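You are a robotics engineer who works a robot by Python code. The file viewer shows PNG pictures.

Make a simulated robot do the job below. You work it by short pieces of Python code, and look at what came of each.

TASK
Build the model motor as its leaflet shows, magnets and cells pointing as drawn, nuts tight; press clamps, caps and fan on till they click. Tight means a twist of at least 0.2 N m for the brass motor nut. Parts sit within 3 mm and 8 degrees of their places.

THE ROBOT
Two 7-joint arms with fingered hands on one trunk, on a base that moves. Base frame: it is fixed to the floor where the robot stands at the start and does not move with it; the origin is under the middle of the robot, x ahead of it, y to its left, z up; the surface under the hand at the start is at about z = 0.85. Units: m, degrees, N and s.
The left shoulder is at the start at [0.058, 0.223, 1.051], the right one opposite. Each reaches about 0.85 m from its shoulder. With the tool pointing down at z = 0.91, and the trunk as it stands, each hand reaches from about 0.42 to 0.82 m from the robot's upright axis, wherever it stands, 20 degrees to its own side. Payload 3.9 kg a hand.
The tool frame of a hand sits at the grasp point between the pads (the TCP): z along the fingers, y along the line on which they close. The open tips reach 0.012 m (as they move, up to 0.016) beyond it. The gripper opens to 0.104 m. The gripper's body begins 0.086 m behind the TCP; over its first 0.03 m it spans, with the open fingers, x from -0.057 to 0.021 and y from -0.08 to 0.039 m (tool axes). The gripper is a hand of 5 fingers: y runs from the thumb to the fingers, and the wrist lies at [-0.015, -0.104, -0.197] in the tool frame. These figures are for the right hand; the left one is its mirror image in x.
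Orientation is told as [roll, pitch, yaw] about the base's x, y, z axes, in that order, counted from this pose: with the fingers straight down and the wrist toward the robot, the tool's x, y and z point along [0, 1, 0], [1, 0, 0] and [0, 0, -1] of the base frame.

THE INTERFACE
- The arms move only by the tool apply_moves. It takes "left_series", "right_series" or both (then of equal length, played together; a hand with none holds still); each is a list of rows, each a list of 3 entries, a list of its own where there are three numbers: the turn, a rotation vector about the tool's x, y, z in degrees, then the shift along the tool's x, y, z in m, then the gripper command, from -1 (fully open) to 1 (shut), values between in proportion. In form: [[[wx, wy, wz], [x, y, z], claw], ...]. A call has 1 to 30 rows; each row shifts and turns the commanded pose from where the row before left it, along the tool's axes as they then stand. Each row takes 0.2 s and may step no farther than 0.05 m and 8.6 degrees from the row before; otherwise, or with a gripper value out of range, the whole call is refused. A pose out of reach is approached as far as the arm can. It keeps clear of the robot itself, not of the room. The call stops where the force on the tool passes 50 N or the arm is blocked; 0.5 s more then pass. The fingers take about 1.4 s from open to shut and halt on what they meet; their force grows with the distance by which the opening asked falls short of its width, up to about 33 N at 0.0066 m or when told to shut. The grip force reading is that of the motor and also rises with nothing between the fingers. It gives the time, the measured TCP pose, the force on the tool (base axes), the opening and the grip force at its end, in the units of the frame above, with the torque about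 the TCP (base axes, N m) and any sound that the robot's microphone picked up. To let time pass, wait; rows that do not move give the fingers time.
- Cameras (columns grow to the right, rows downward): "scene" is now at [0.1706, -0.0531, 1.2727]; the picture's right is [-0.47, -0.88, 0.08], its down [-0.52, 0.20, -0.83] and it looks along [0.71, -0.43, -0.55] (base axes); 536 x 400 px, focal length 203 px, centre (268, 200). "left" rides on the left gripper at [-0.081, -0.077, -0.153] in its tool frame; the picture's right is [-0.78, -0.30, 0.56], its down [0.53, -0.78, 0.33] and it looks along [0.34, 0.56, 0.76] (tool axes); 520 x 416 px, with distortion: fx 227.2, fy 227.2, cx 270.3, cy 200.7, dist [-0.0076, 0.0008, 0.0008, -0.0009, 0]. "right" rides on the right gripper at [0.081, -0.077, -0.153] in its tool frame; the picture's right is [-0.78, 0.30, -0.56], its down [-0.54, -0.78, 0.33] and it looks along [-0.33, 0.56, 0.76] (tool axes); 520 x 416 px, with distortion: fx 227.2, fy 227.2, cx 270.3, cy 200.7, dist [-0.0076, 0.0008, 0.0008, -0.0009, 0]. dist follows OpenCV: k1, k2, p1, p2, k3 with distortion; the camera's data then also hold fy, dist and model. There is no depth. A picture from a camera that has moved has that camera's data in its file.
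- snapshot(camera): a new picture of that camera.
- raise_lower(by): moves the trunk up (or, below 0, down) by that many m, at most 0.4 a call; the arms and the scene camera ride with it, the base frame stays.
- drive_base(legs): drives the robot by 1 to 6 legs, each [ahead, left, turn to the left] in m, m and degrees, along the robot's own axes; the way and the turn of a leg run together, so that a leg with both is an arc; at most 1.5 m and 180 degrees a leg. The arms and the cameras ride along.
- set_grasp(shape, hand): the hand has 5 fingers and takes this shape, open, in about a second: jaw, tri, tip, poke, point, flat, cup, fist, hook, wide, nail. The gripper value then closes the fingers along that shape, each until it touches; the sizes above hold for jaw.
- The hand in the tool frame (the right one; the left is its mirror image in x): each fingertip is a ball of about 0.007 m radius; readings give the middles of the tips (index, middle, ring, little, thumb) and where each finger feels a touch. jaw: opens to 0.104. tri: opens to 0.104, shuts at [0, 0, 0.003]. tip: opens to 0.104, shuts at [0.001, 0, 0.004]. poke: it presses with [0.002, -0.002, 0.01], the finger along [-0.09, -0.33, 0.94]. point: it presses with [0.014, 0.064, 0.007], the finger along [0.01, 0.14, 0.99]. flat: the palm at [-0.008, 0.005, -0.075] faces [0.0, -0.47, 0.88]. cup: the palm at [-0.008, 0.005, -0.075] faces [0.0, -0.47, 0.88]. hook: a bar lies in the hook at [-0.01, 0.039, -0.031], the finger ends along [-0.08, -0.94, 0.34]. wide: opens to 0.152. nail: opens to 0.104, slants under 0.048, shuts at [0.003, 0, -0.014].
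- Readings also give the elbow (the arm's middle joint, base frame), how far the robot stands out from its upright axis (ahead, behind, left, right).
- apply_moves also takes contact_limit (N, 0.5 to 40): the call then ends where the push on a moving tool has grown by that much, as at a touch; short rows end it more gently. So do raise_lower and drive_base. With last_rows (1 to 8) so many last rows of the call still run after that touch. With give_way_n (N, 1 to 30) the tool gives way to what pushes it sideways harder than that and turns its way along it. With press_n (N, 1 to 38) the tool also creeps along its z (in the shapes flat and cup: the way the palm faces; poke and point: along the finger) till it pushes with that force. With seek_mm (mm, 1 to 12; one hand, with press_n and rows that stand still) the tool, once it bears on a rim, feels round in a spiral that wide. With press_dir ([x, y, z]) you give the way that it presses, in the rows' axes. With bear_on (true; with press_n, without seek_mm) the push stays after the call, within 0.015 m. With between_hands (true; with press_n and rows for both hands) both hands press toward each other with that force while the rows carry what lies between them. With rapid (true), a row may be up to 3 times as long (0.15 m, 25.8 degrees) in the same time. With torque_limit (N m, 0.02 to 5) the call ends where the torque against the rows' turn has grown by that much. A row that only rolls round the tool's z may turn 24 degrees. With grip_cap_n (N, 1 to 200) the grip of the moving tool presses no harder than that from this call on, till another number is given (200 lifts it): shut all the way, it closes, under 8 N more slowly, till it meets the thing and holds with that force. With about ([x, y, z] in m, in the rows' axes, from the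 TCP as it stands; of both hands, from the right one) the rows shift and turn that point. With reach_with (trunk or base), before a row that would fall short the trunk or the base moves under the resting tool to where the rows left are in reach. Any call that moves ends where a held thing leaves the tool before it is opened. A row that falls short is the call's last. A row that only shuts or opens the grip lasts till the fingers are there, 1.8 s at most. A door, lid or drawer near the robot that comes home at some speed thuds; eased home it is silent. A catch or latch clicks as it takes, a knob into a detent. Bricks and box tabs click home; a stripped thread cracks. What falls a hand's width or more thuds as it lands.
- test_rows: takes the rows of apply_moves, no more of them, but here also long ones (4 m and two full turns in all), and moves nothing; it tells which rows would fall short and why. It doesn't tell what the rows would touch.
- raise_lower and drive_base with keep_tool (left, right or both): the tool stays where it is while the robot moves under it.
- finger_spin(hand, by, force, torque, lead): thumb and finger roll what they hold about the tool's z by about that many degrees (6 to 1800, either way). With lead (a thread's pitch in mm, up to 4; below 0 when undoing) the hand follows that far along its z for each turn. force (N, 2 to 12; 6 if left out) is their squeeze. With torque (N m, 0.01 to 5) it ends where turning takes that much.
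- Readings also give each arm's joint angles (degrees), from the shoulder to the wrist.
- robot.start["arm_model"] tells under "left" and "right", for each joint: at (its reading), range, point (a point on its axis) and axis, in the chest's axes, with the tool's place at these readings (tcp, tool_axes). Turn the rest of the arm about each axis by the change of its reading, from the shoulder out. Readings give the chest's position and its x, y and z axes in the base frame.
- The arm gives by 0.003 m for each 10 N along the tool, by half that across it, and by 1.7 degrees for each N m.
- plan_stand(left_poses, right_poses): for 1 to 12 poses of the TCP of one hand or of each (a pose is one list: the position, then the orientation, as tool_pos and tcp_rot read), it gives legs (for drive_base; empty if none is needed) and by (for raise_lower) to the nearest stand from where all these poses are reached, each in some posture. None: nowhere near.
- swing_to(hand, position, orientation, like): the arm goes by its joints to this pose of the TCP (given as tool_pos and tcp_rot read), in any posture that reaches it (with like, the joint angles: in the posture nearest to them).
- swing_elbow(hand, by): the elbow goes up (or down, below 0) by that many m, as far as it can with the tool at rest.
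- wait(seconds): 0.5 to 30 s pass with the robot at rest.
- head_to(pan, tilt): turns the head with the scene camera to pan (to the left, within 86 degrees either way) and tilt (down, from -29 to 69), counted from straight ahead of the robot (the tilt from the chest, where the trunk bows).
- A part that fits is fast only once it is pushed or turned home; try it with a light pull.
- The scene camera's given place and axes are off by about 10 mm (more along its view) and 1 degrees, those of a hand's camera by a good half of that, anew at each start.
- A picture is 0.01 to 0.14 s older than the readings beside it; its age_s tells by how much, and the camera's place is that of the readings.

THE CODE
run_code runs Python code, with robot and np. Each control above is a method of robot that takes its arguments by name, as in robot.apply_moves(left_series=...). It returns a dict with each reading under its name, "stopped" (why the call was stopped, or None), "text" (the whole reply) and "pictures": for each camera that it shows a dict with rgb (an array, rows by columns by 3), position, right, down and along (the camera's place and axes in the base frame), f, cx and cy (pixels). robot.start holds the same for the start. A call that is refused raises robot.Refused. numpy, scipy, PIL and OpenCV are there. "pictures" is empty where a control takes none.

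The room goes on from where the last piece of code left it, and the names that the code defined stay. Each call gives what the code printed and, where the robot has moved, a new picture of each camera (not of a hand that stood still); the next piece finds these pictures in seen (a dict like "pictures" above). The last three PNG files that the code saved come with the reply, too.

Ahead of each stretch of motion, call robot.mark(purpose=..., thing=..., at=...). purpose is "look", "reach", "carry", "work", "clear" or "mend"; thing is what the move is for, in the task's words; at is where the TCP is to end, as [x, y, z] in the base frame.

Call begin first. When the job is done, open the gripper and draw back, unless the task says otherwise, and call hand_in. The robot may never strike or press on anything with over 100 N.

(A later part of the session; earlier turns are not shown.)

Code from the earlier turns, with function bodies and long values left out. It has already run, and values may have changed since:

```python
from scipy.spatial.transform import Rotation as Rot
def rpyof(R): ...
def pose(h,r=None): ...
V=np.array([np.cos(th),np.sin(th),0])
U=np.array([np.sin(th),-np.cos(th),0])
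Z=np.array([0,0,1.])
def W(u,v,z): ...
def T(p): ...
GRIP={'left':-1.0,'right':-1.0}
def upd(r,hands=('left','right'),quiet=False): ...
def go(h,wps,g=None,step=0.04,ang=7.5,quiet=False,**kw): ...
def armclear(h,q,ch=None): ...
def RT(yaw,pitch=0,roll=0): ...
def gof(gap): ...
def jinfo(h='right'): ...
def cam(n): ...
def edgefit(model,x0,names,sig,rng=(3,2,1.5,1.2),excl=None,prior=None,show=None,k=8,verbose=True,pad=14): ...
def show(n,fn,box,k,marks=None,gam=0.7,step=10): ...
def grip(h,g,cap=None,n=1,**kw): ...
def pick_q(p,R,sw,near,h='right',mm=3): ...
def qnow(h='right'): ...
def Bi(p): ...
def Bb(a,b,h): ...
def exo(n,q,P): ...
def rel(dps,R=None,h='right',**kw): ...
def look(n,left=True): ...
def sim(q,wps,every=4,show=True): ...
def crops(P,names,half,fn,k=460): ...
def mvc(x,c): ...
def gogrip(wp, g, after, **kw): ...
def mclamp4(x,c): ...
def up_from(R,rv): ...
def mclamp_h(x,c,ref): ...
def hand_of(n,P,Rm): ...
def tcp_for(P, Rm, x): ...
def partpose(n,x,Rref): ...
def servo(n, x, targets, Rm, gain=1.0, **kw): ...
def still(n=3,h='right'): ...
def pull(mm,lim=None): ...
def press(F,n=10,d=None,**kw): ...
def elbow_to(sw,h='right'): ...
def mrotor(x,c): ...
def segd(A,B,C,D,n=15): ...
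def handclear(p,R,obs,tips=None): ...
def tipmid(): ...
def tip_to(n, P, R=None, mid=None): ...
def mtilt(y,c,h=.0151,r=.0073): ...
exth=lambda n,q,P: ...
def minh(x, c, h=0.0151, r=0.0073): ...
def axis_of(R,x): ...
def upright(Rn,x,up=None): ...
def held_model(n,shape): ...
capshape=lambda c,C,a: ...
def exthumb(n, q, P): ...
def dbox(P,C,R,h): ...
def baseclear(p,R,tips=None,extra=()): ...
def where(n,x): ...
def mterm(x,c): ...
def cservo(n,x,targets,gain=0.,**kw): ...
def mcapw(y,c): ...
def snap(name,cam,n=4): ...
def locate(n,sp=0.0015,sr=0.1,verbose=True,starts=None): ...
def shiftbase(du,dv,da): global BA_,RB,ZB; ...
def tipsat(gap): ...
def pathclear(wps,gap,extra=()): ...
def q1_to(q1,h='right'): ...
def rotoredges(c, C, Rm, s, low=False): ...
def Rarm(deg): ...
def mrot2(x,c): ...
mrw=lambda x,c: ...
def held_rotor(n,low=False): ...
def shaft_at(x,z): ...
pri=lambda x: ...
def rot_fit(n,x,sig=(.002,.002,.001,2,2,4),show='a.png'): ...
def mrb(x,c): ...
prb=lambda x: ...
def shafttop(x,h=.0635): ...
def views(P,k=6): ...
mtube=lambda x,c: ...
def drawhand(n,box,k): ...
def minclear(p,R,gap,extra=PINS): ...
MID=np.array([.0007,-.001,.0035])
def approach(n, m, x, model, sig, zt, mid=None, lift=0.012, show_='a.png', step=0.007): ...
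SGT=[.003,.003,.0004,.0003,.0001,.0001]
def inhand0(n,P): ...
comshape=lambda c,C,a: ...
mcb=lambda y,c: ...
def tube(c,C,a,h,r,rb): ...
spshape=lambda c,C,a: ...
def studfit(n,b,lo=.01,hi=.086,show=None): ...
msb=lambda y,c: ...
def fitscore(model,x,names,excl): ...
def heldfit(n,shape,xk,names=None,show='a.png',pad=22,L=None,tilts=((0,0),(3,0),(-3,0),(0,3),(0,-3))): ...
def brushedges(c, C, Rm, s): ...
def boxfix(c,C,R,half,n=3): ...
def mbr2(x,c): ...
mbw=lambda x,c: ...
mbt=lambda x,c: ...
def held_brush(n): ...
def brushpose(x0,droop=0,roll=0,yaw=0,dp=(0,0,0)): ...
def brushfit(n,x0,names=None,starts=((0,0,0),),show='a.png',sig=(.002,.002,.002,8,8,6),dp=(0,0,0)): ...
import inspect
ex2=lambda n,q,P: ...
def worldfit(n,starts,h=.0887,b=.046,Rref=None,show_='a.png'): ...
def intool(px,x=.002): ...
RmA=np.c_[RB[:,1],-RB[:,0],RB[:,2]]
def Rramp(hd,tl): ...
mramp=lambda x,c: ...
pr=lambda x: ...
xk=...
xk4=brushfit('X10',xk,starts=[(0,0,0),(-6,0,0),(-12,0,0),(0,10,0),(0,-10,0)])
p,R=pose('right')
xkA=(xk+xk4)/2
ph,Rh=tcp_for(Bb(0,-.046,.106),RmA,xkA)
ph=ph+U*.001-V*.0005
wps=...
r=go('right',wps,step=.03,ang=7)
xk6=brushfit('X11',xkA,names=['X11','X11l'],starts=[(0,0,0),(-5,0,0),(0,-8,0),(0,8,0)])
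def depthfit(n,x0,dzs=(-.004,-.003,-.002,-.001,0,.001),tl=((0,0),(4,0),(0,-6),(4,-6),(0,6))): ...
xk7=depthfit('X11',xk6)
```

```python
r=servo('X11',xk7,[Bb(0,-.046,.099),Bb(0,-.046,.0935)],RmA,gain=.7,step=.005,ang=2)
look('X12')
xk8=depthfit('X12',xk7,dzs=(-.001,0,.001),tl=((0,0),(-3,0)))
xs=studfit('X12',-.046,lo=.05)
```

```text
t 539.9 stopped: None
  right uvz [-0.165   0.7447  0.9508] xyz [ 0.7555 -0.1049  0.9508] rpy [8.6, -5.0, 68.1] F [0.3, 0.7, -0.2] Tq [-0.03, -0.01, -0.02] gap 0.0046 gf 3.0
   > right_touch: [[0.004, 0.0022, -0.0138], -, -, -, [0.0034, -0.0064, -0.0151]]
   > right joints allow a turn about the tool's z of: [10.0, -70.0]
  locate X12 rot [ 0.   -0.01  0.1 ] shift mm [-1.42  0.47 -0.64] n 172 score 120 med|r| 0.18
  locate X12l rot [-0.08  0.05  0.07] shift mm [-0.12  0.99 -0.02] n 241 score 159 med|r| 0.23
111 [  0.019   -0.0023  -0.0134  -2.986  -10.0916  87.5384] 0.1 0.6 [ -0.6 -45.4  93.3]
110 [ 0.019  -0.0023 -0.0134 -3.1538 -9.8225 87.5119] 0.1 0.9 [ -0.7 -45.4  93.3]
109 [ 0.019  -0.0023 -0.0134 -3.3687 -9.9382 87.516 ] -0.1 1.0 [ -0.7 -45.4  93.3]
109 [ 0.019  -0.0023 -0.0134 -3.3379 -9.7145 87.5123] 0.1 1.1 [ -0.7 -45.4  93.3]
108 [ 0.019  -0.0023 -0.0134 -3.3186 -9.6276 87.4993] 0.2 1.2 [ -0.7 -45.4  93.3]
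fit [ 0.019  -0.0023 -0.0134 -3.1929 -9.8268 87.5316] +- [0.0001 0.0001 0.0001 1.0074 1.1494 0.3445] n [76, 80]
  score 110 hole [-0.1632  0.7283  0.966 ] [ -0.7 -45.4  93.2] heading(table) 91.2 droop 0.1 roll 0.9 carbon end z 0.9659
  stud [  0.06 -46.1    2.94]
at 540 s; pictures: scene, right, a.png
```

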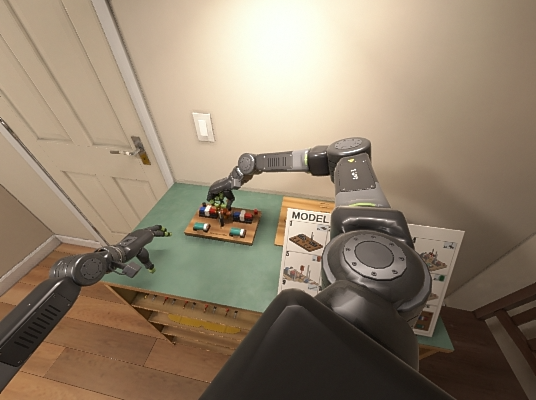

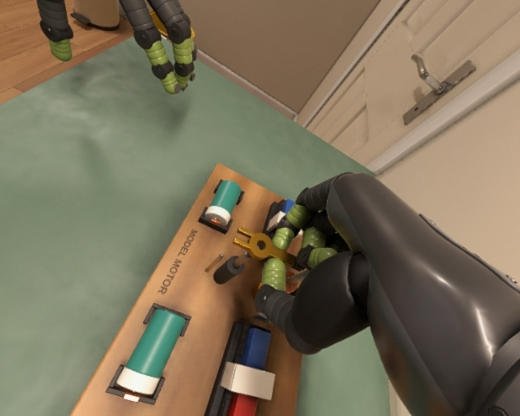

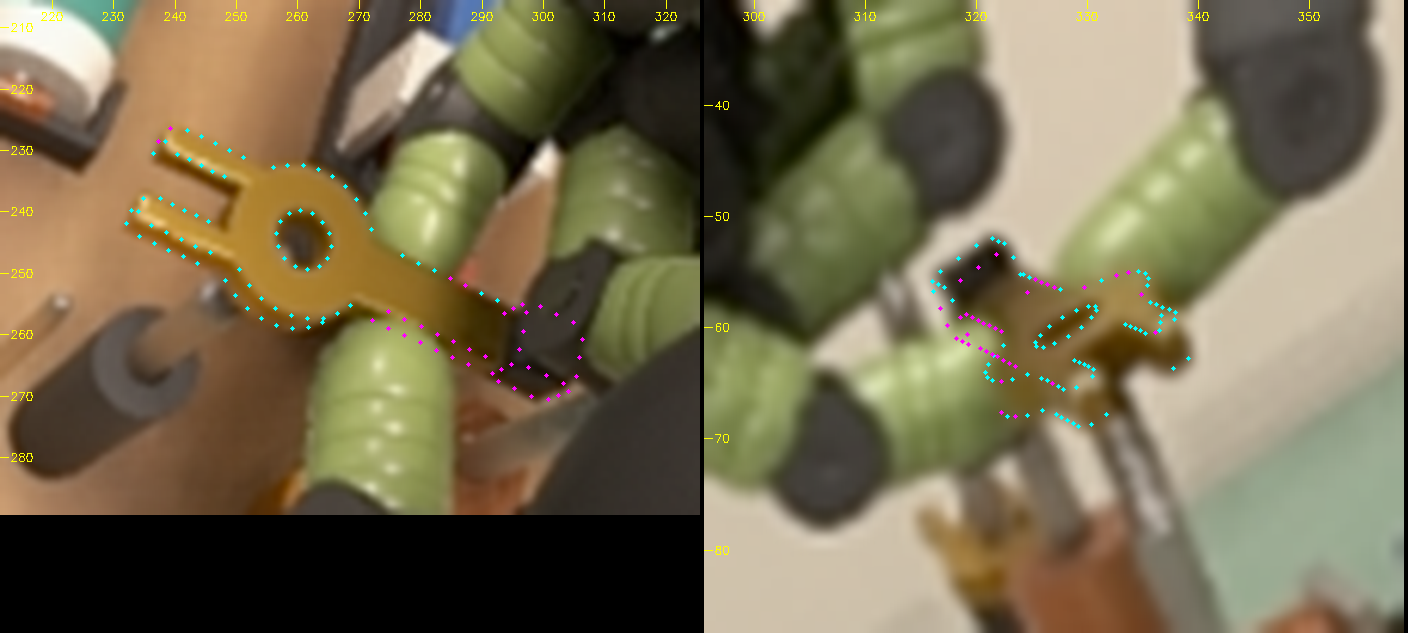

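```python
r=servo('X12',xk8,[Bb(0,-.0461,.0915),Bb(0,-.0461,.086),Bb(0,-.0462,.079)],RmA,gain=0.,step=.002,contact_limit=2)
look('X13')
xk9=depthfit('X13',xk8,dzs=(-.001,0,.001),tl=((0,0),(-4,0),(4,0)))
```

```text
t 542.2 stopped: None
  right uvz [-0.1637  0.744   0.9353] xyz [ 0.7544 -0.1059  0.9353] rpy [8.6, -5.0, 68.1] F [0.2, 0.2, -0.3] Tq [0.0, 0.0, -0.02] gap 0.0046 gf 3.1
   > right_touch: [[0.0033, 0.0014, -0.0144], -, -, -, [0.0028, -0.007, -0.0148]]
   > right joints allow a turn about the tool's z of: [10.0, -70.0]
  locate X13 rot [-0.01 -0.03  0.12] shift mm [-1.01 -0.27  0.35] n 169 score 117 med|r| 0.24
  locate X13l rot [-0.08  0.05  0.08] shift mm [-0.07  0.89  0.07] n 241 score 159 med|r| 0.23
98 [ 0.0189 -0.0015 -0.0139 -1.8239 -8.1395 89.8486] 2.2 1.0 [  0.3 -46.7  79.3]
82 [  0.0185  -0.002   -0.0141  -3.7693 -14.6493  86.8757] -3.3 -1.8 [  0.9 -46.3  79.4]
80 [  0.0185  -0.002   -0.0141  -4.4583 -15.1357  86.128 ] -4.1 -1.7 [  0.8 -46.2  79.4]
80 [  0.0185  -0.002   -0.0141  -4.5286 -14.8764  86.4596] -4.0 -1.5 [  0.8 -46.2  79.4]
73 [  0.0185  -0.0018  -0.0137  -2.7978 -13.3813  85.3992] -2.0 -1.6 [  0.6 -46.3  79. ]
fit [ 0.019  -0.0015 -0.0139 -1.9309 -8.0709 89.8232] +- [0.0002 0.0001 0.0001 1.0189 1.1079 0.354 ] n [73, 80]
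  score 98 hole [-0.1621  0.727   0.952 ] [  0.3 -46.7  79.3] heading(table) 89.1 droop 2.2 roll 1.1 carbon end z 0.9507
at 542 s; pictures: scene, right, a.png
```

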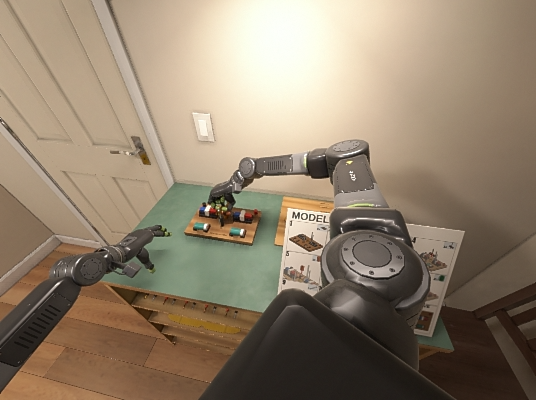

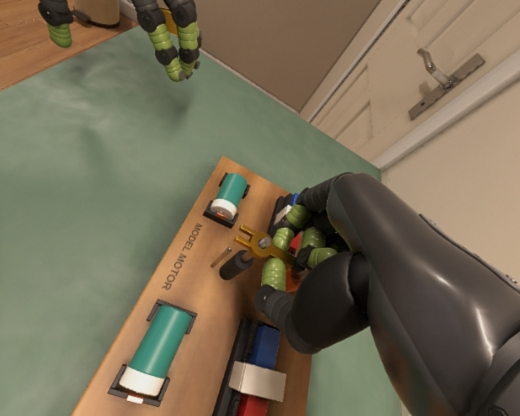

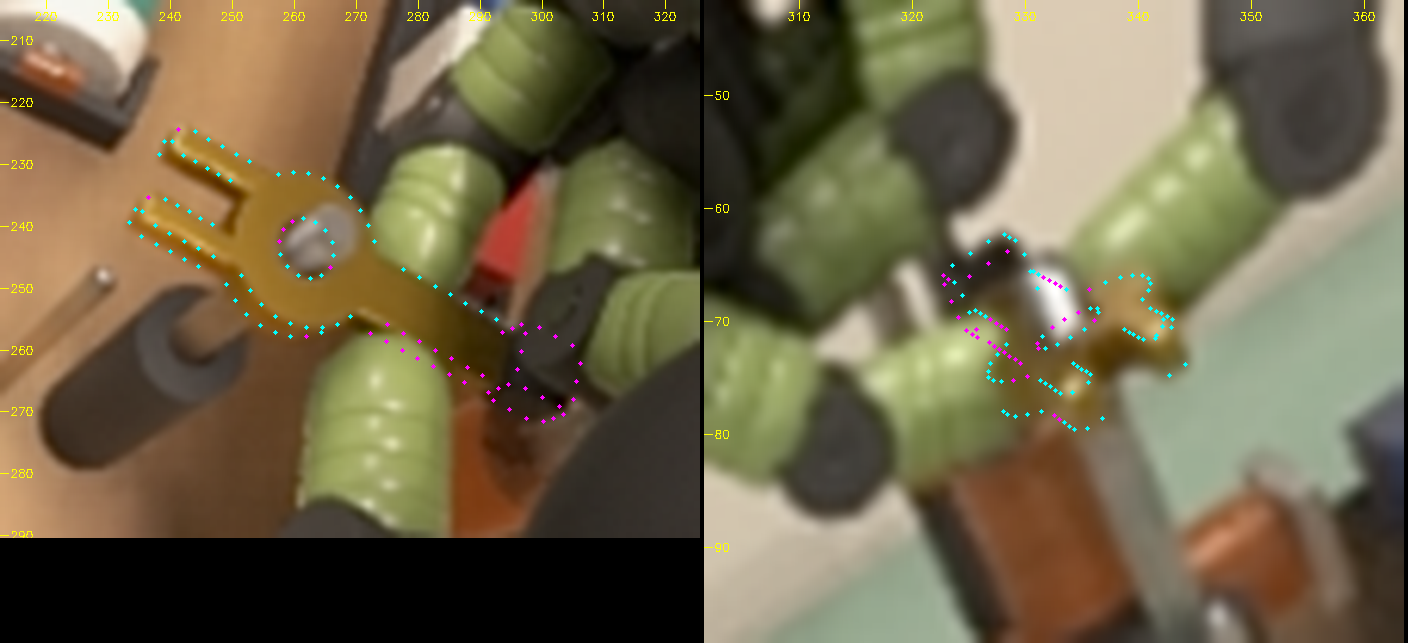

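```python
Rm=RmA@Rot.from_euler('y',-3.5,degrees=True).as_matrix()
r=servo('X13',xk9,[Bb(0,-.0464,.079)],Rm,gain=1.,step=.002,ang=2)
robot.mark(purpose='clear',thing='second brush',at=Bb(0,-.03,.11).tolist())
r=grip('right',gof(.015))
look('X14')
for h in (.046,.052):
    Cw,Rw=worldfit('X14',[(y,d,r_) for y in (-4,4) for d in (2,10) for r_ in (0,)],h=h,b=-.046,Rref=RmA)
show('X14l','b.png',(305,55,375,125),13)
```

```text
t 543.5 stopped: None
  right uvz [-0.1648  0.7457  0.9382] xyz [ 0.7564 -0.1055  0.9382] rpy [3.3, -4.1, 70.5] F [1.0, -0.8, -0.5] Tq [-0.02, 0.01, -0.04] gap 0.0046 gf 2.5
   > right_touch: [[0.0046, 0.0019, -0.0136], -, -, -, [0.0034, -0.0054, -0.0146]]
   > right joints allow a turn about the tool's z of: [0.0, -80.0]
t 545.0 stopped: None
  right uvz [-0.1646  0.7458  0.9381] xyz [ 0.7564 -0.1057  0.9381] rpy [3.3, -4.1, 70.5] F [0.5, -0.4, -0.1] Tq [0.04, 0.03, 0.01] gap 0.0154 gf 0.0
   > left_mean force: [0.07, 0.13, -0.12]
   > right_mean force: [-0.13, 0.34, -0.07]
   > right joints allow a turn about the tool's z of: [0.0, -80.0]
  tips [[0.0029, 0.0152, -0.0131], [-0.0085, -0.0047, -0.048], [-0.0244, -0.0072, -0.0564], [-0.0357, -0.0078, -0.0621], [0.0033, -0.0154, -0.0151]]
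  locate X14 rot [-0.04 -0.02  0.13] shift mm [-1.02 -0.35 -0.9 ] n 195 score 131 med|r| 0.25
  locate X14l rot [-0.07  0.04  0.08] shift mm [-0.11  0.97  0.02] n 232 score 160 med|r| 0.21
94 [ -0.9 -45.7  46.3] [-3.1  8.7  5.4]
81 [ -0.9 -46.6  46.6] [ 4.2 14.7 14.5]
75 [ -1.6 -45.5  45.3] [-1.3  3.4 15.5]
74 [ -1.6 -45.5  45.4] [-1.6  3.9 15.4]
fit [ 0.0164 -0.0029  0.019  -1.3558  8.8183 93.7058] +- [0.0002 0.0002 0.0002 1.8214 1.7535 0.3976] n [66, 93]
  score 91 hole [-0.1637  0.728   0.919 ] [ -1.2 -45.6  46.2] heading(table) 88.0 droop 8.4 roll 10.1 carbon end z 0.9137
78 [  1.6 -47.8  52.7] [ 1.4 13.6  8.8]
77 [  1.  -46.3  50.5] [-3.6  4.9  0.5]
71 [  0.1 -46.   49.7] [-0.9  6.4  6.3]
63 [ -0.4 -45.4  50. ] [ -5.9  12.2 -11.9]
fit [ 0.019  -0.0051  0.0126  2.813  13.5194 90.1228] +- [0.0002 0.0001 0.0002 1.3282 1.3898 0.4625] n [74, 100]
  score 76 hole [-0.161   0.7259  0.9254] [  1.5 -47.8  52.7] heading(table) 92.1 droop 13.6 roll 10.7 carbon end z 0.9169
at 545 s; pictures: scene, right, a.png, b.png
```

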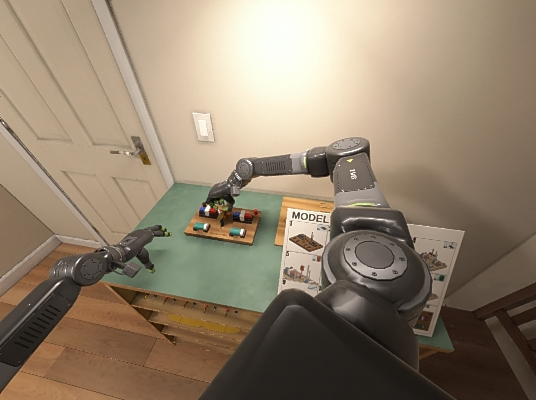

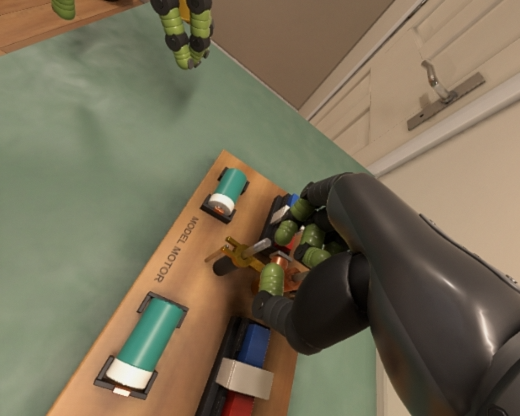

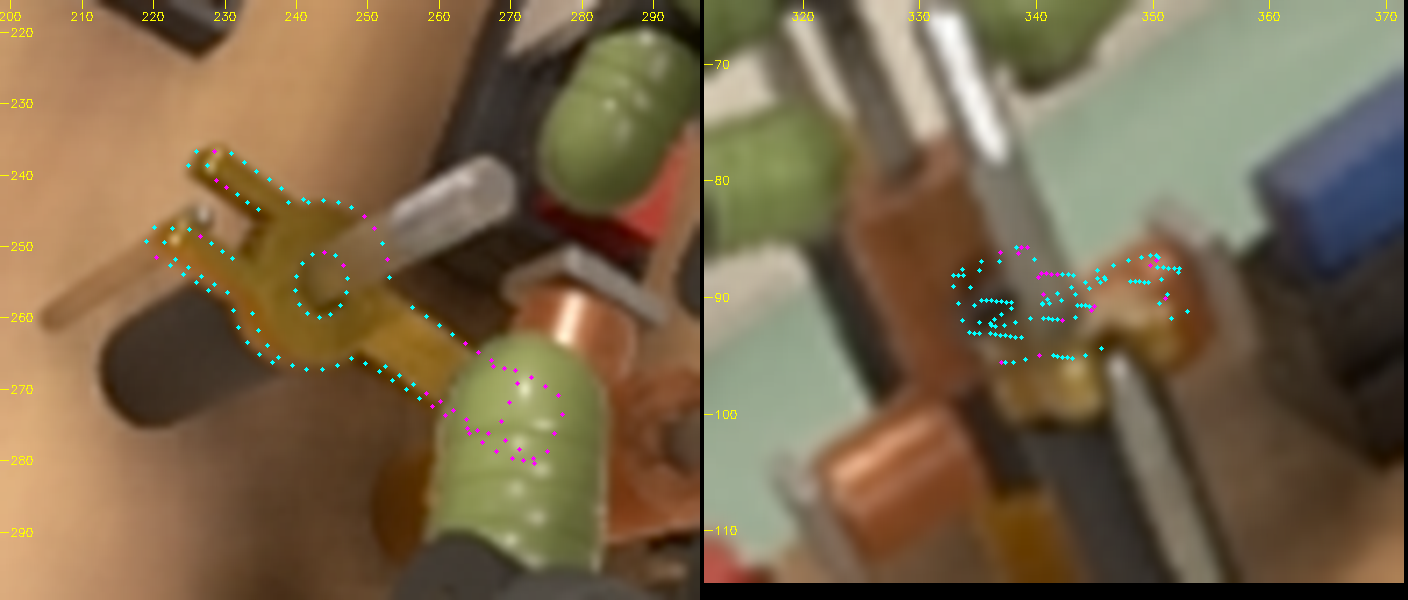

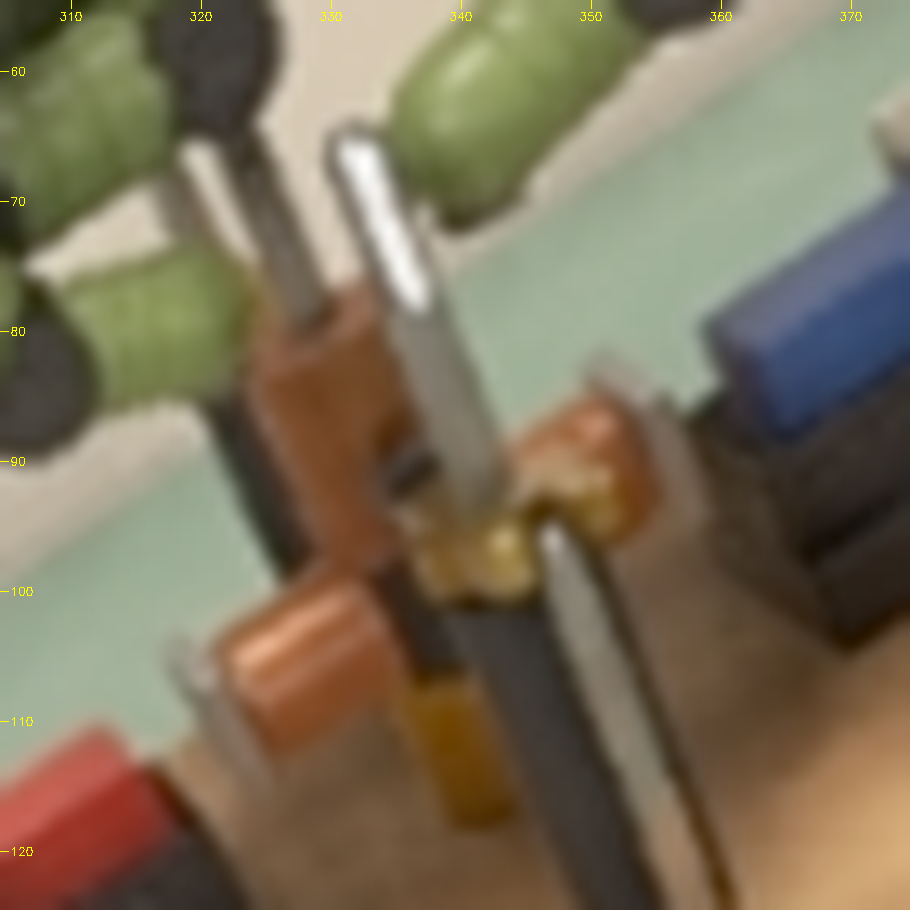

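```python
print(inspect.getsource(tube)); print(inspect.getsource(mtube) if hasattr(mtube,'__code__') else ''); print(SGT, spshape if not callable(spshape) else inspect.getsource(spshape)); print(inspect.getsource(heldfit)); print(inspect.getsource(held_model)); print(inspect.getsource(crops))
g1=W(.2532,.7098,.87); g2=W(.505,.9625,.87)
print(views(g1,8),views(g2,8))
```

```text
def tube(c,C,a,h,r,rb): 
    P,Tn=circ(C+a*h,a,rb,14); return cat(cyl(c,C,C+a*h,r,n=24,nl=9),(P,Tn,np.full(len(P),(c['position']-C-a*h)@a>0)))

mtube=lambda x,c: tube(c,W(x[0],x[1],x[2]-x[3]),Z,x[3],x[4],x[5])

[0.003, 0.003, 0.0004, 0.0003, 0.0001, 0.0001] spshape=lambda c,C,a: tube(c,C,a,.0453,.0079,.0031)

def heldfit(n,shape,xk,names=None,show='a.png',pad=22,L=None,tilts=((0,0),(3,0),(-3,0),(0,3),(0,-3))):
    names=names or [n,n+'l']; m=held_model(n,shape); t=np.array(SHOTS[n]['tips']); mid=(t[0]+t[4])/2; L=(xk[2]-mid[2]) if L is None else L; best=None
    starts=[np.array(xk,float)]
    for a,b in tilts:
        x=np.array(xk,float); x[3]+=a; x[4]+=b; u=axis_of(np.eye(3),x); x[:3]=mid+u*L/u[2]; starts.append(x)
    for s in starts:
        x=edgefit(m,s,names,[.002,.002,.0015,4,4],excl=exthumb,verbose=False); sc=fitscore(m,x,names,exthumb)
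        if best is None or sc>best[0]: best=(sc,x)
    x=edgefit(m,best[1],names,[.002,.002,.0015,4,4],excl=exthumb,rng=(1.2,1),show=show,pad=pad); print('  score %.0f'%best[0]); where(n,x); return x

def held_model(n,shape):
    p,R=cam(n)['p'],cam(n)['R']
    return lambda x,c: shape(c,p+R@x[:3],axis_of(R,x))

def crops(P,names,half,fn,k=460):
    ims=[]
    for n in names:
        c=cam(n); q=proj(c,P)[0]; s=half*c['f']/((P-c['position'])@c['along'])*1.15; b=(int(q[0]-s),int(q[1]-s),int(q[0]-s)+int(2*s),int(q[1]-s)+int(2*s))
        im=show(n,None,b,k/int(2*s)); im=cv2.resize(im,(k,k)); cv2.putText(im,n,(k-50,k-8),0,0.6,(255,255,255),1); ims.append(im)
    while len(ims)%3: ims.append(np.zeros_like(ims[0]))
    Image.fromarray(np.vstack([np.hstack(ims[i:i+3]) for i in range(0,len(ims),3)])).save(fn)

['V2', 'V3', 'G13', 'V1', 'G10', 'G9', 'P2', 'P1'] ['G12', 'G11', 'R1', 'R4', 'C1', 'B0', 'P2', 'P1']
at 545 s; pictures: none, as the robot has not moved
```

```python
crops(g1,views(g1,6),.035,'a.png')
xg1=edgefit(mtube,[.2532,.7098,.878,.02,.008,.003],views(g1,4),[.002,.002,.002,.002,.001,.0005],excl=exo,show='b.png',pad=14,prior=lambda x:np.array([(x[2]-x[3]-.858)/.0004]))
xg2=edgefit(mtube,[.505,.9625,.878,.02,.008,.003],views(g2,4),[.002,.002,.002,.002,.001,.0005],excl=exo,show='c.png',pad=14,prior=lambda x:np.array([(x[2]-x[3]-.858)/.0004]))
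```

```text
fit [0.2534 0.7106 0.8765 0.0178 0.0079 0.0034] +- [0.0001 0.0001 0.0006 0.0005 0.0001 0.0001] n [34, 67, 62, 66]
fit [0.5046 0.9635 0.8769 0.0181 0.0076 0.0031] +- [0.0004 0.0001 0.0004 0.0003 0.0001 0.0002] n [68, 64, 52, 39]
at 545 s; pictures: a.png, b.png, c.png
```

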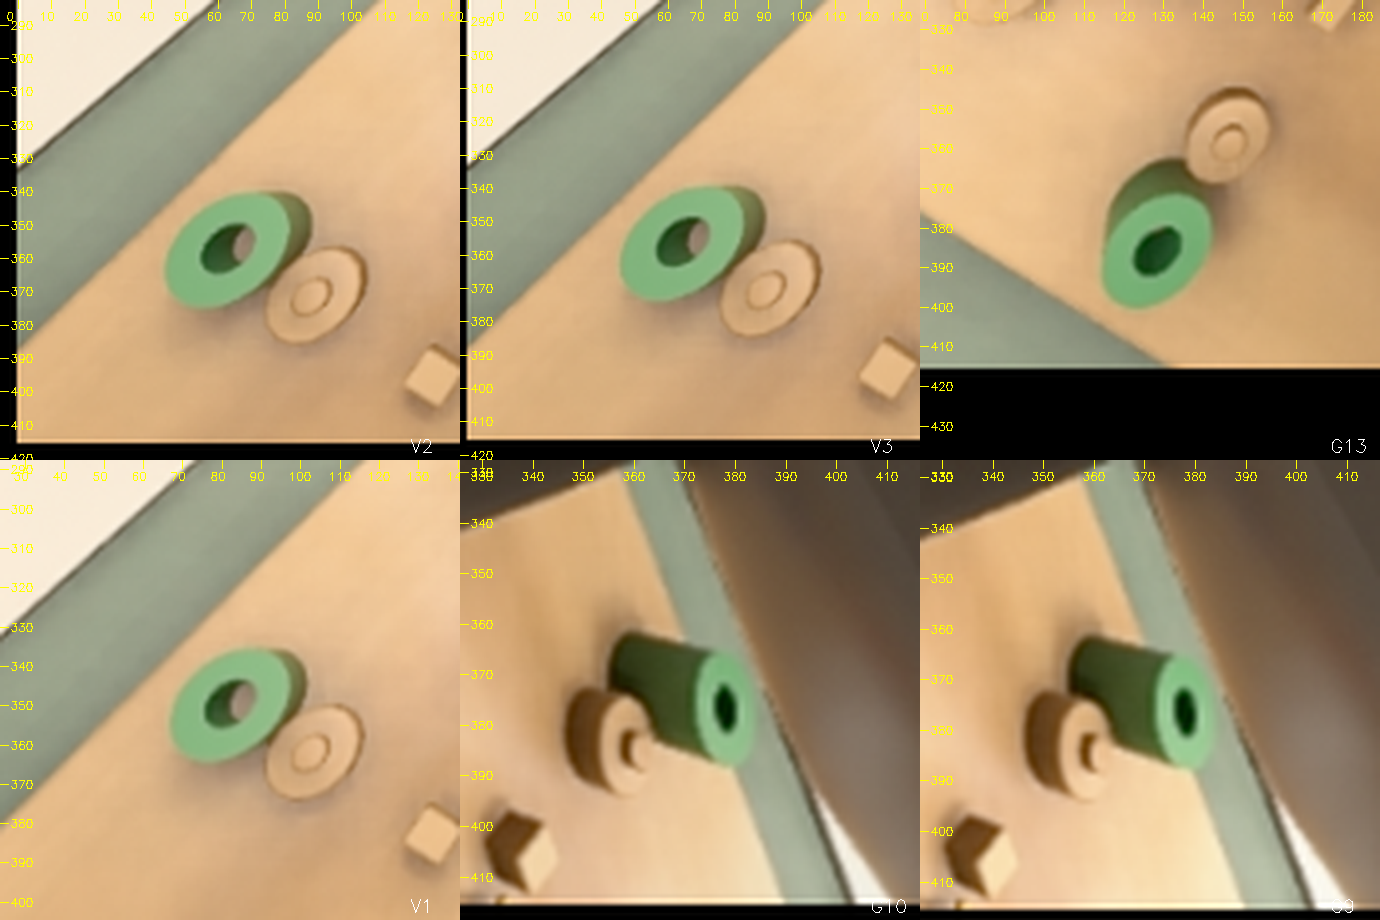

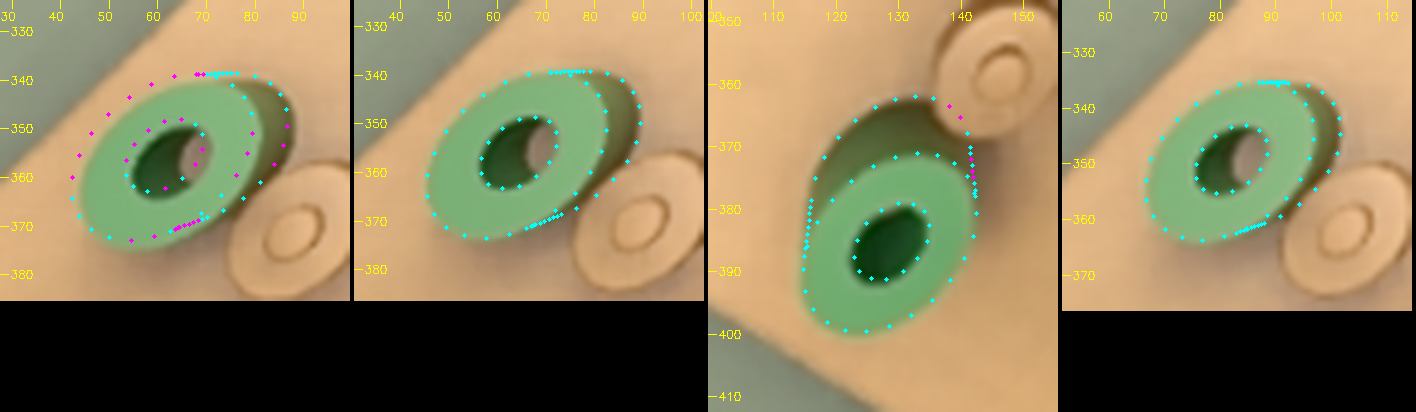

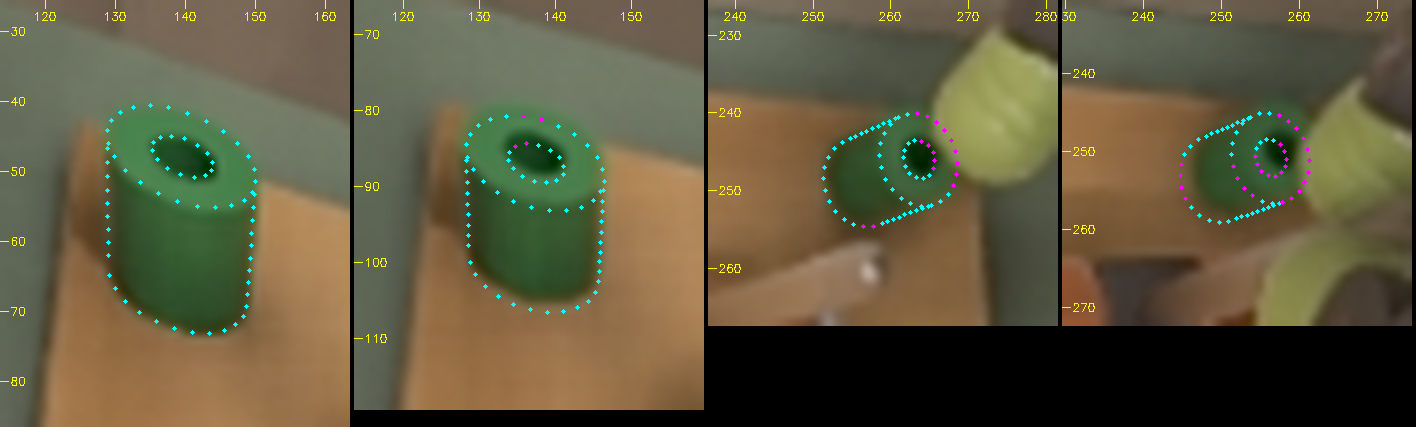

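```python
jinfo('right')
Pg=W(xg1[0],xg1[1],.871)
for yw in (100,110,120,130,140):
  for ro in (0,10):
    Rq=RT(yw,-3,ro)
    o=[]
    for sw in (35,45,55,65,75):
        q=pick_q(Pg,Rq,sw,qnow(),'right',0)
        if q is not None: o.append('%d:%s L%.0f'%(sw,q.round().astype(int).tolist(),1000*armclear('right',q)))
    print(yw,ro,' | '.join(o))
```

```text
joints [78.6, 68.9, -99.4, 82.1, 111.5, -31.9, -28.9] sw 77 clear 67 tips [[0.0029, 0.0152, -0.0131], [-0.0085, -0.0047, -0.048], [-0.0244, -0.0072, -0.0564], [-0.0357, -0.0078, -0.0621], [0.0033, -0.0154, -0.0151]] trunk [-0.377, 0.015]
100 0 35:[58, 112, -118, 93, -3, 40, 52] L24 | 45:[73, 116, -124, 93, 162, -42, -117] L13 | 55:[85, 120, -128, 93, 148, -45, -107] L1 | 65:[95, 124, -129, 93, 136, -49, -99] L-11 | 75:[104, 129, -129, 93, 125, -55, -93] L-28
100 10 35:[58, 107, -117, 85, -7, 51, 63] L43 | 45:[75, 111, -126, 85, 160, -52, -108] L29 | 55:[88, 115, -130, 85, 148, -55, -101] L15 | 65:[99, 119, -132, 85, 137, -60, -94] L-1 | 75:[108, 123, -132, 85, 128, -65, -89] L-16
110 0 35:[56, 110, -116, 89, -8, 47, 49] L36 | 45:[72, 113, -123, 89, 159, -48, -121] L26 | 55:[85, 117, -128, 89, 147, -52, -113] L12 | 65:[96, 121, -130, 89, 136, -56, -106] L-5 | 75:[106, 125, -130, 89, 126, -62, -100] L-23
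110 10 35:[54, 104, -113, 81, -12, 56, 60] L52 | 45:[74, 108, -124, 81, 157, -58, -113] L40 | 55:[89, 111, -131, 81, 146, -62, -106] L26 | 65:[101, 116, -134, 81, 136, -66, -100] L8 | 75:[110, 120, -134, 81, 127, -71, -95] L-13
120 0 35:[53, 107, -112, 86, -12, 53, 46] L49 | 45:[71, 110, -122, 86, 156, -55, -126] L36 | 55:[86, 114, -128, 86, 145, -58, -118] L21 | 65:[98, 118, -131, 86, 135, -63, -112] L5 | 75:[107, 122, -132, 86, 126, -68, -107] L-11
120 10 35:[48, 102, -107, 79, -16, 62, 56] L61 | 45:[73, 104, -123, 79, 154, -64, -117] L50 | 55:[90, 108, -132, 79, 144, -67, -111] L33 | 65:[103, 112, -136, 79, 134, -72, -106] L15 | 75:[113, 117, -137, 79, 126, -77, -101] L-4
130 0 35:[48, 104, -107, 83, -16, 58, 42] L57 | 45:[70, 107, -120, 83, 153, -60, -130] L45 | 55:[87, 111, -128, 83, 143, -64, -124] L31 | 65:[99, 115, -132, 83, 133, -69, -118] L13 | 75:[110, 119, -134, 83, 124, -74, -114] L-7
130 10 35:[38, 99, -96, 77, 160, -66, -128] L69 | 45:[70, 101, -120, 77, 150, -68, -122] L56 | 55:[92, 105, -133, 77, 141, -72, -116] L40 | 65:[106, 109, -139, 77, 132, -77, -111] L23 | 75:[117, 114, -140, 77, 123, -82, -107] L2
140 0 35:[41, 102, -99, 81, 160, -63, -142] L65 | 45:[68, 104, -118, 81, 150, -65, -135] L53 | 55:[87, 107, -129, 81, 140, -69, -129] L38 | 65:[101, 112, -134, 81, 131, -74, -124] L19 | 75:[112, 116, -136, 81, 123, -79, -120] L-0
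140 10 35:[22, 98, -81, 76, 156, -69, -132] L75 | 45:[65, 98, -115, 76, 147, -72, -126] L62 | 55:[93, 102, -134, 76, 137, -76, -121] L46 | 65:[109, 106, -142, 76, 129, -81, -117] L28 | 75:[120, 111, -144, 76, 121, -86, -113] L6
at 545 s; pictures: none, as the robot has not moved
```

```python
p,R=pose('right'); Rg=RT(126,-3,6)
wps=[(p+Z*.045,R),(W(-.08,.76,1.01),RT(98,-3,4)),(W(.10,.79,.99),RT(115,-3,6)),(W(.22,.75,.94),Rg),(Pg+Z*.035,Rg),(Pg,Rg)]
q=sim(qnow(),wps,every=3)
```

```text
[-0.165  0.746  0.983] yaw   91 [ 84  71 -99  84 110 -37 -26] sw 80 leaf 78 wall 171
   [-0.082  0.76   1.009] yaw   98 [ 84  82 -95  87 119 -48 -42] sw 82 leaf 85 wall 143
   [0.005 0.774 1.001] yaw  106 [ 82  91 -95  85 130 -58 -64] sw 79 leaf 89 wall 111
   [0.091 0.789 0.991] yaw  114 [ 81  96 -98  78 137 -70 -83] sw 76 leaf 93 wall 81
   [0.17  0.767 0.961] yaw  121 [  78  103 -104   79  141  -73  -98] sw 68 leaf 89 wall 93
   [0.237 0.73  0.922] yaw  126 [  76  108 -112   82  143  -71 -112] sw 59 leaf 68 wall 124
   [0.253 0.711 0.871] yaw  126 [  78  106 -125   80  149  -65 -121] sw 49 leaf 45 wall 144
   err 0.0000 min leaf 45 wall 81 margin 15 end [  78  106 -125   80  149  -65 -121] sw 49
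at 545 s; pictures: none, as the robot has not moved
```

```python
robot.mark(purpose='reach',thing='green spacer',at=Pg.tolist())
r=go('right',wps[:4]+[(Pg+Z*.045,Rg)],step=.035,ang=7)
r=upd(robot.set_grasp(shape='tip',hand='right'),('right',)); GRIP['right']=-1; jinfo('right')
snap('Y1','right')
SG2=[.003,.003,.0004,.0002,.0001,.0001]; xg1[2:]=[.8765,.018,.0079,.0033]
x1=edgefit(mtube,xg1,['Y1'],SG2,excl=exo,show='a.png',pad=30)
```

```text
t 549.6 stopped: None
  right uvz [0.2534 0.7088 0.918 ] xyz [ 0.576  -0.4846  0.918 ] rpy [5.6, -2.7, 105.5] F [0.1, 0.3, -0.4] Tq [-0.02, 0.03, -0.02] gap 0.0154 gf 0.0
   > right joints allow a turn about the tool's z of: [110.0, -100.0]
t 550.5 stopped: None
  right uvz [0.2534 0.7088 0.9179] xyz [ 0.576  -0.4846  0.9179] rpy [5.6, -2.7, 105.5] F [0.5, 0.3, -1.1] Tq [0.0, 0.0, 0.01] gap 0.0899 gf 0.0
  joints [82.1, 113.7, -115.8, 87.3, 137.7, -70.6, -109.7] sw 62 clear 51 tips [[-0.0007, 0.0574, 0.0018], [-0.0094, -0.0044, -0.0471], [-0.0251, -0.0068, -0.0553], [-0.0357, -0.0078, -0.0621], [0.0008, -0.0584, 0.0019]] trunk [-0.377, 0.015]
fit [0.2539 0.7093 0.8765 0.018  0.0079 0.0032] +- [0.0004 0.0001 0.0008 0.0004 0.0001 0.0001] n [64]
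at 551 s; pictures: scene, right, a.png
```

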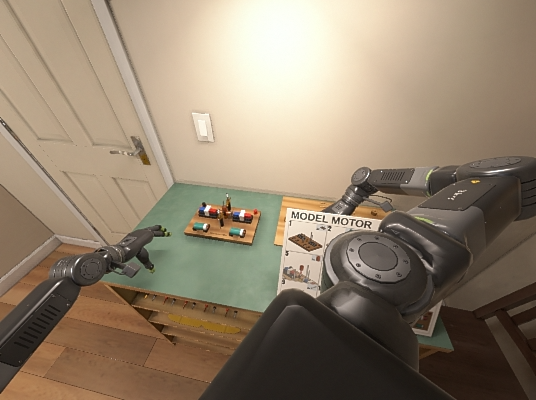

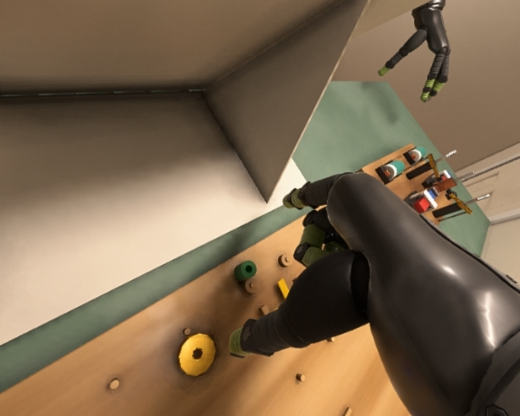

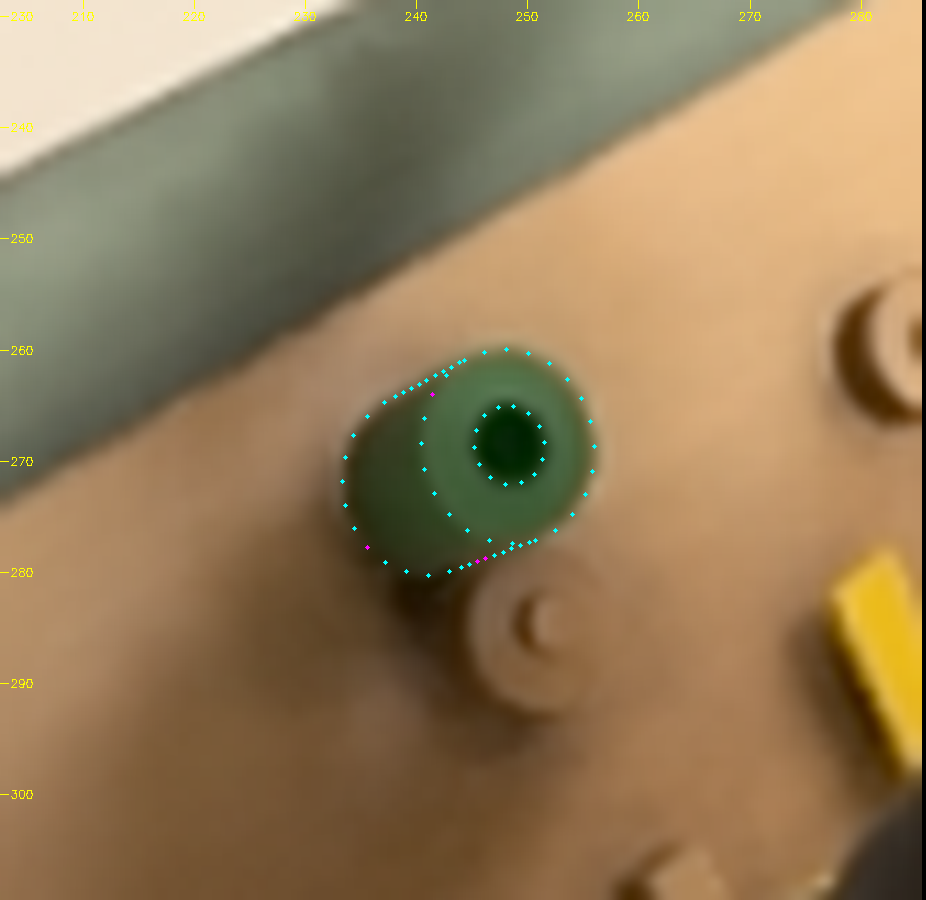

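```python
def descend(n,m,x,zt,gap,model=mtube,sig=None,lift=.02,mid=None):
    mid=MID if mid is None else mid; sig=SG2 if sig is None else sig; R=pose('right')[1]; p1=tip_to(n,W(x[0],x[1],zt),mid=mid)
    go('right',[(p1+Z*lift,R)],g=gof(gap),step=.005)
    go('right',[(p1,R)],step=.007,contact_limit=2.5)
    snap(m,'right'); x=edgefit(model,x,[m],sig,excl=exo,show='a.png',pad=25); c=cam(m); e=c['R'].T@(W(x[0],x[1],zt)-c['p'])
    print('part in tool',(1e3*e).round(1),'tips',(1e3*tipmid()).round(1)); return x,e
x2,e=descend('Y1','Y2',x1,.8712,.03)
```

```text
t 552.6 stopped: None
  right uvz [0.252  0.7118 0.8939] xyz [ 0.5793 -0.4843  0.8939] rpy [5.6, -2.7, 105.5] F [0.7, -0.4, 0.0] Tq [0.01, 0.04, 0.03] gap 0.0307 gf 0.1
   > right joints allow a turn about the tool's z of: [110.0, -100.0]
t 554.0 stopped: None
  right uvz [0.2522 0.7105 0.875 ] xyz [ 0.578 -0.484  0.875] rpy [5.6, -2.7, 105.5] F [-0.1, -0.6, -0.1] Tq [-0.01, -0.02, -0.02] gap 0.0331 gf 0.1
   > right joints allow a turn about the tool's z of: [100.0, -100.0]
fit [0.2525 0.7109 0.8765 0.0179 0.008  0.0032] +- [0.0005 0.0001 0.0008 0.0004 0.0001 0.0001] n [67]
part in tool [-0.5 -0.7  3.7] tips [ 0.5 -0.6  3.2]
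at 554 s; pictures: scene, right, a.png
```

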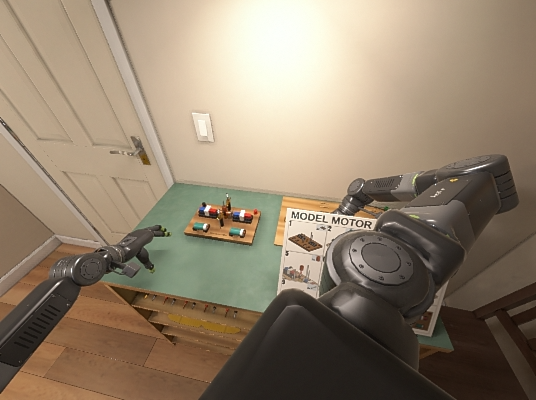

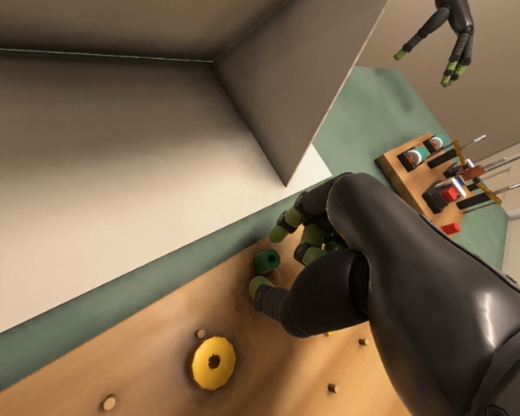

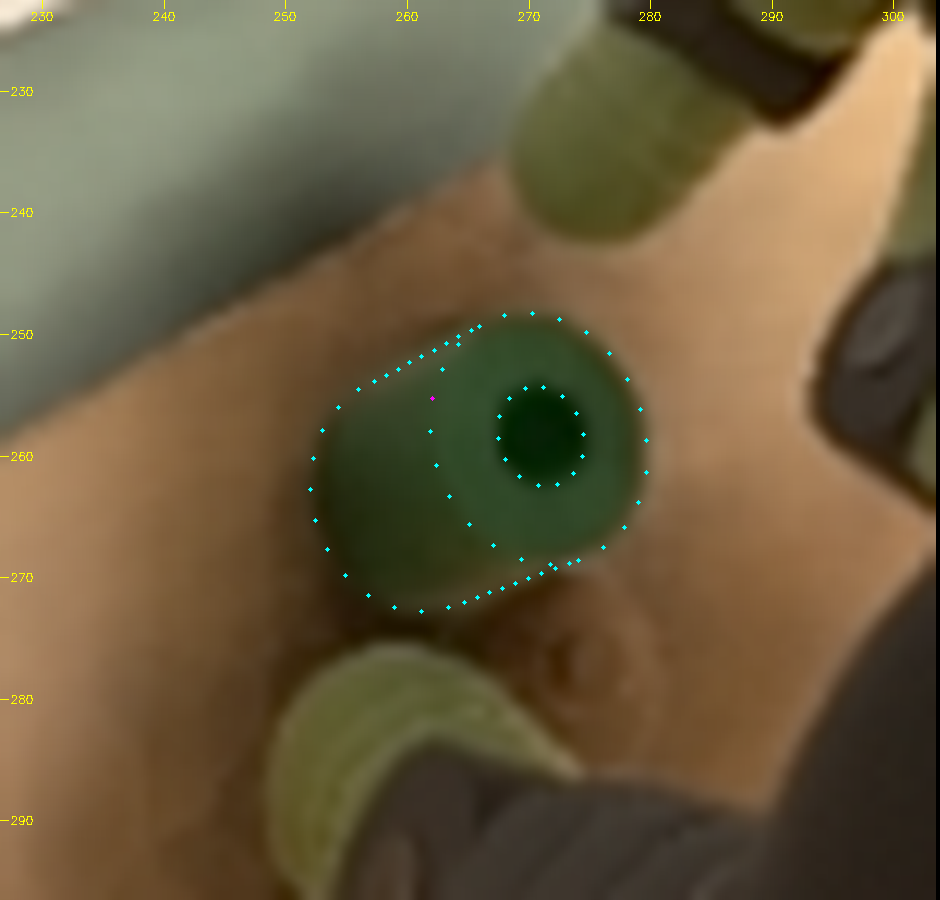

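```python
R=pose('right')[1]; p1=tip_to('Y2',W(x2[0],x2[1],.8712),mid=np.array([.0005,-.0005,.0035]))
r=go('right',[(p1,R)])
r=grip('right',1,cap=6)
robot.mark(purpose='carry',thing='green spacer',at=Bb(0,-.046,.066).tolist())
r=rel([Z*.01,Z*.035],step=.012)
gshape=lambda c,C,a: tube(c,C,a,.018,.0079,.0032)
snap('Y3','right'); c=cam('Y3'); al=c['R'].T@Z
xk=np.r_[tipmid()-al*.0125,np.degrees(np.arcsin(al[1])),-np.degrees(np.arcsin(al[0]))]
xk=heldfit('Y3',gshape,xk,names=['Y3']); print(xk)
```

```text
t 554.3 stopped: None
  right uvz [0.2518 0.7102 0.8747] xyz [ 0.5779 -0.4836  0.8747] rpy [5.6, -2.7, 105.5] F [0.5, -0.3, -0.2] Tq [0.02, 0.02, -0.01] gap 0.0331 gf 0.1
   > right joints allow a turn about the tool's z of: [100.0, -100.0]
t 555.9 stopped: None
  right uvz [0.2521 0.7102 0.8747] xyz [ 0.5778 -0.4838  0.8747] rpy [5.6, -2.6, 105.7] F [-0.5, -1.7, -0.6] Tq [-0.01, -0.01, 0.0] gap 0.0127 gf 5.3
   > left_mean force: [0.07, 0.12, 0.05]
   > right_mean force: [-0.09, -0.08, 0.29]
   > right_touch: [[0.0003, 0.007, 0.0038], -, -, -, [-0.0013, -0.0082, 0.0039]]
   > right joints allow a turn about the tool's z of: [100.0, -100.0]
  tips [[0.0008, 0.0113, 0.0037], [-0.0085, -0.0037, -0.0486], [-0.0252, -0.008, -0.0567], [-0.0363, -0.0084, -0.0636], [0.0001, -0.0142, 0.0024]]
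t 557.2 stopped: None
  right uvz [0.2521 0.71   0.9087] xyz [ 0.5776 -0.4838  0.9087] rpy [5.5, -2.6, 105.7] F [0.9, -1.0, -0.3] Tq [0.01, -0.01, -0.03] gap 0.0123 gf 3.2
   > right_touch: [[0.0006, 0.0067, 0.0039], -, -, -, [-0.0005, -0.0075, 0.0033]]
   > right joints allow a turn about the tool's z of: [110.0, -100.0]
fit [-0.0026  0.0005  0.0177  2.1172 -6.0702] +- [0.0009 0.0008 0.0018 1.4815 1.0275] n [41]
  score 38
  part base at [412.6 -70.2  18.1] mm; leans (a,b) [ 0.7 -0.2]
[-0.0026  0.0005  0.0177  2.1172 -6.0702]
at 557 s; pictures: scene, right, a.png
```

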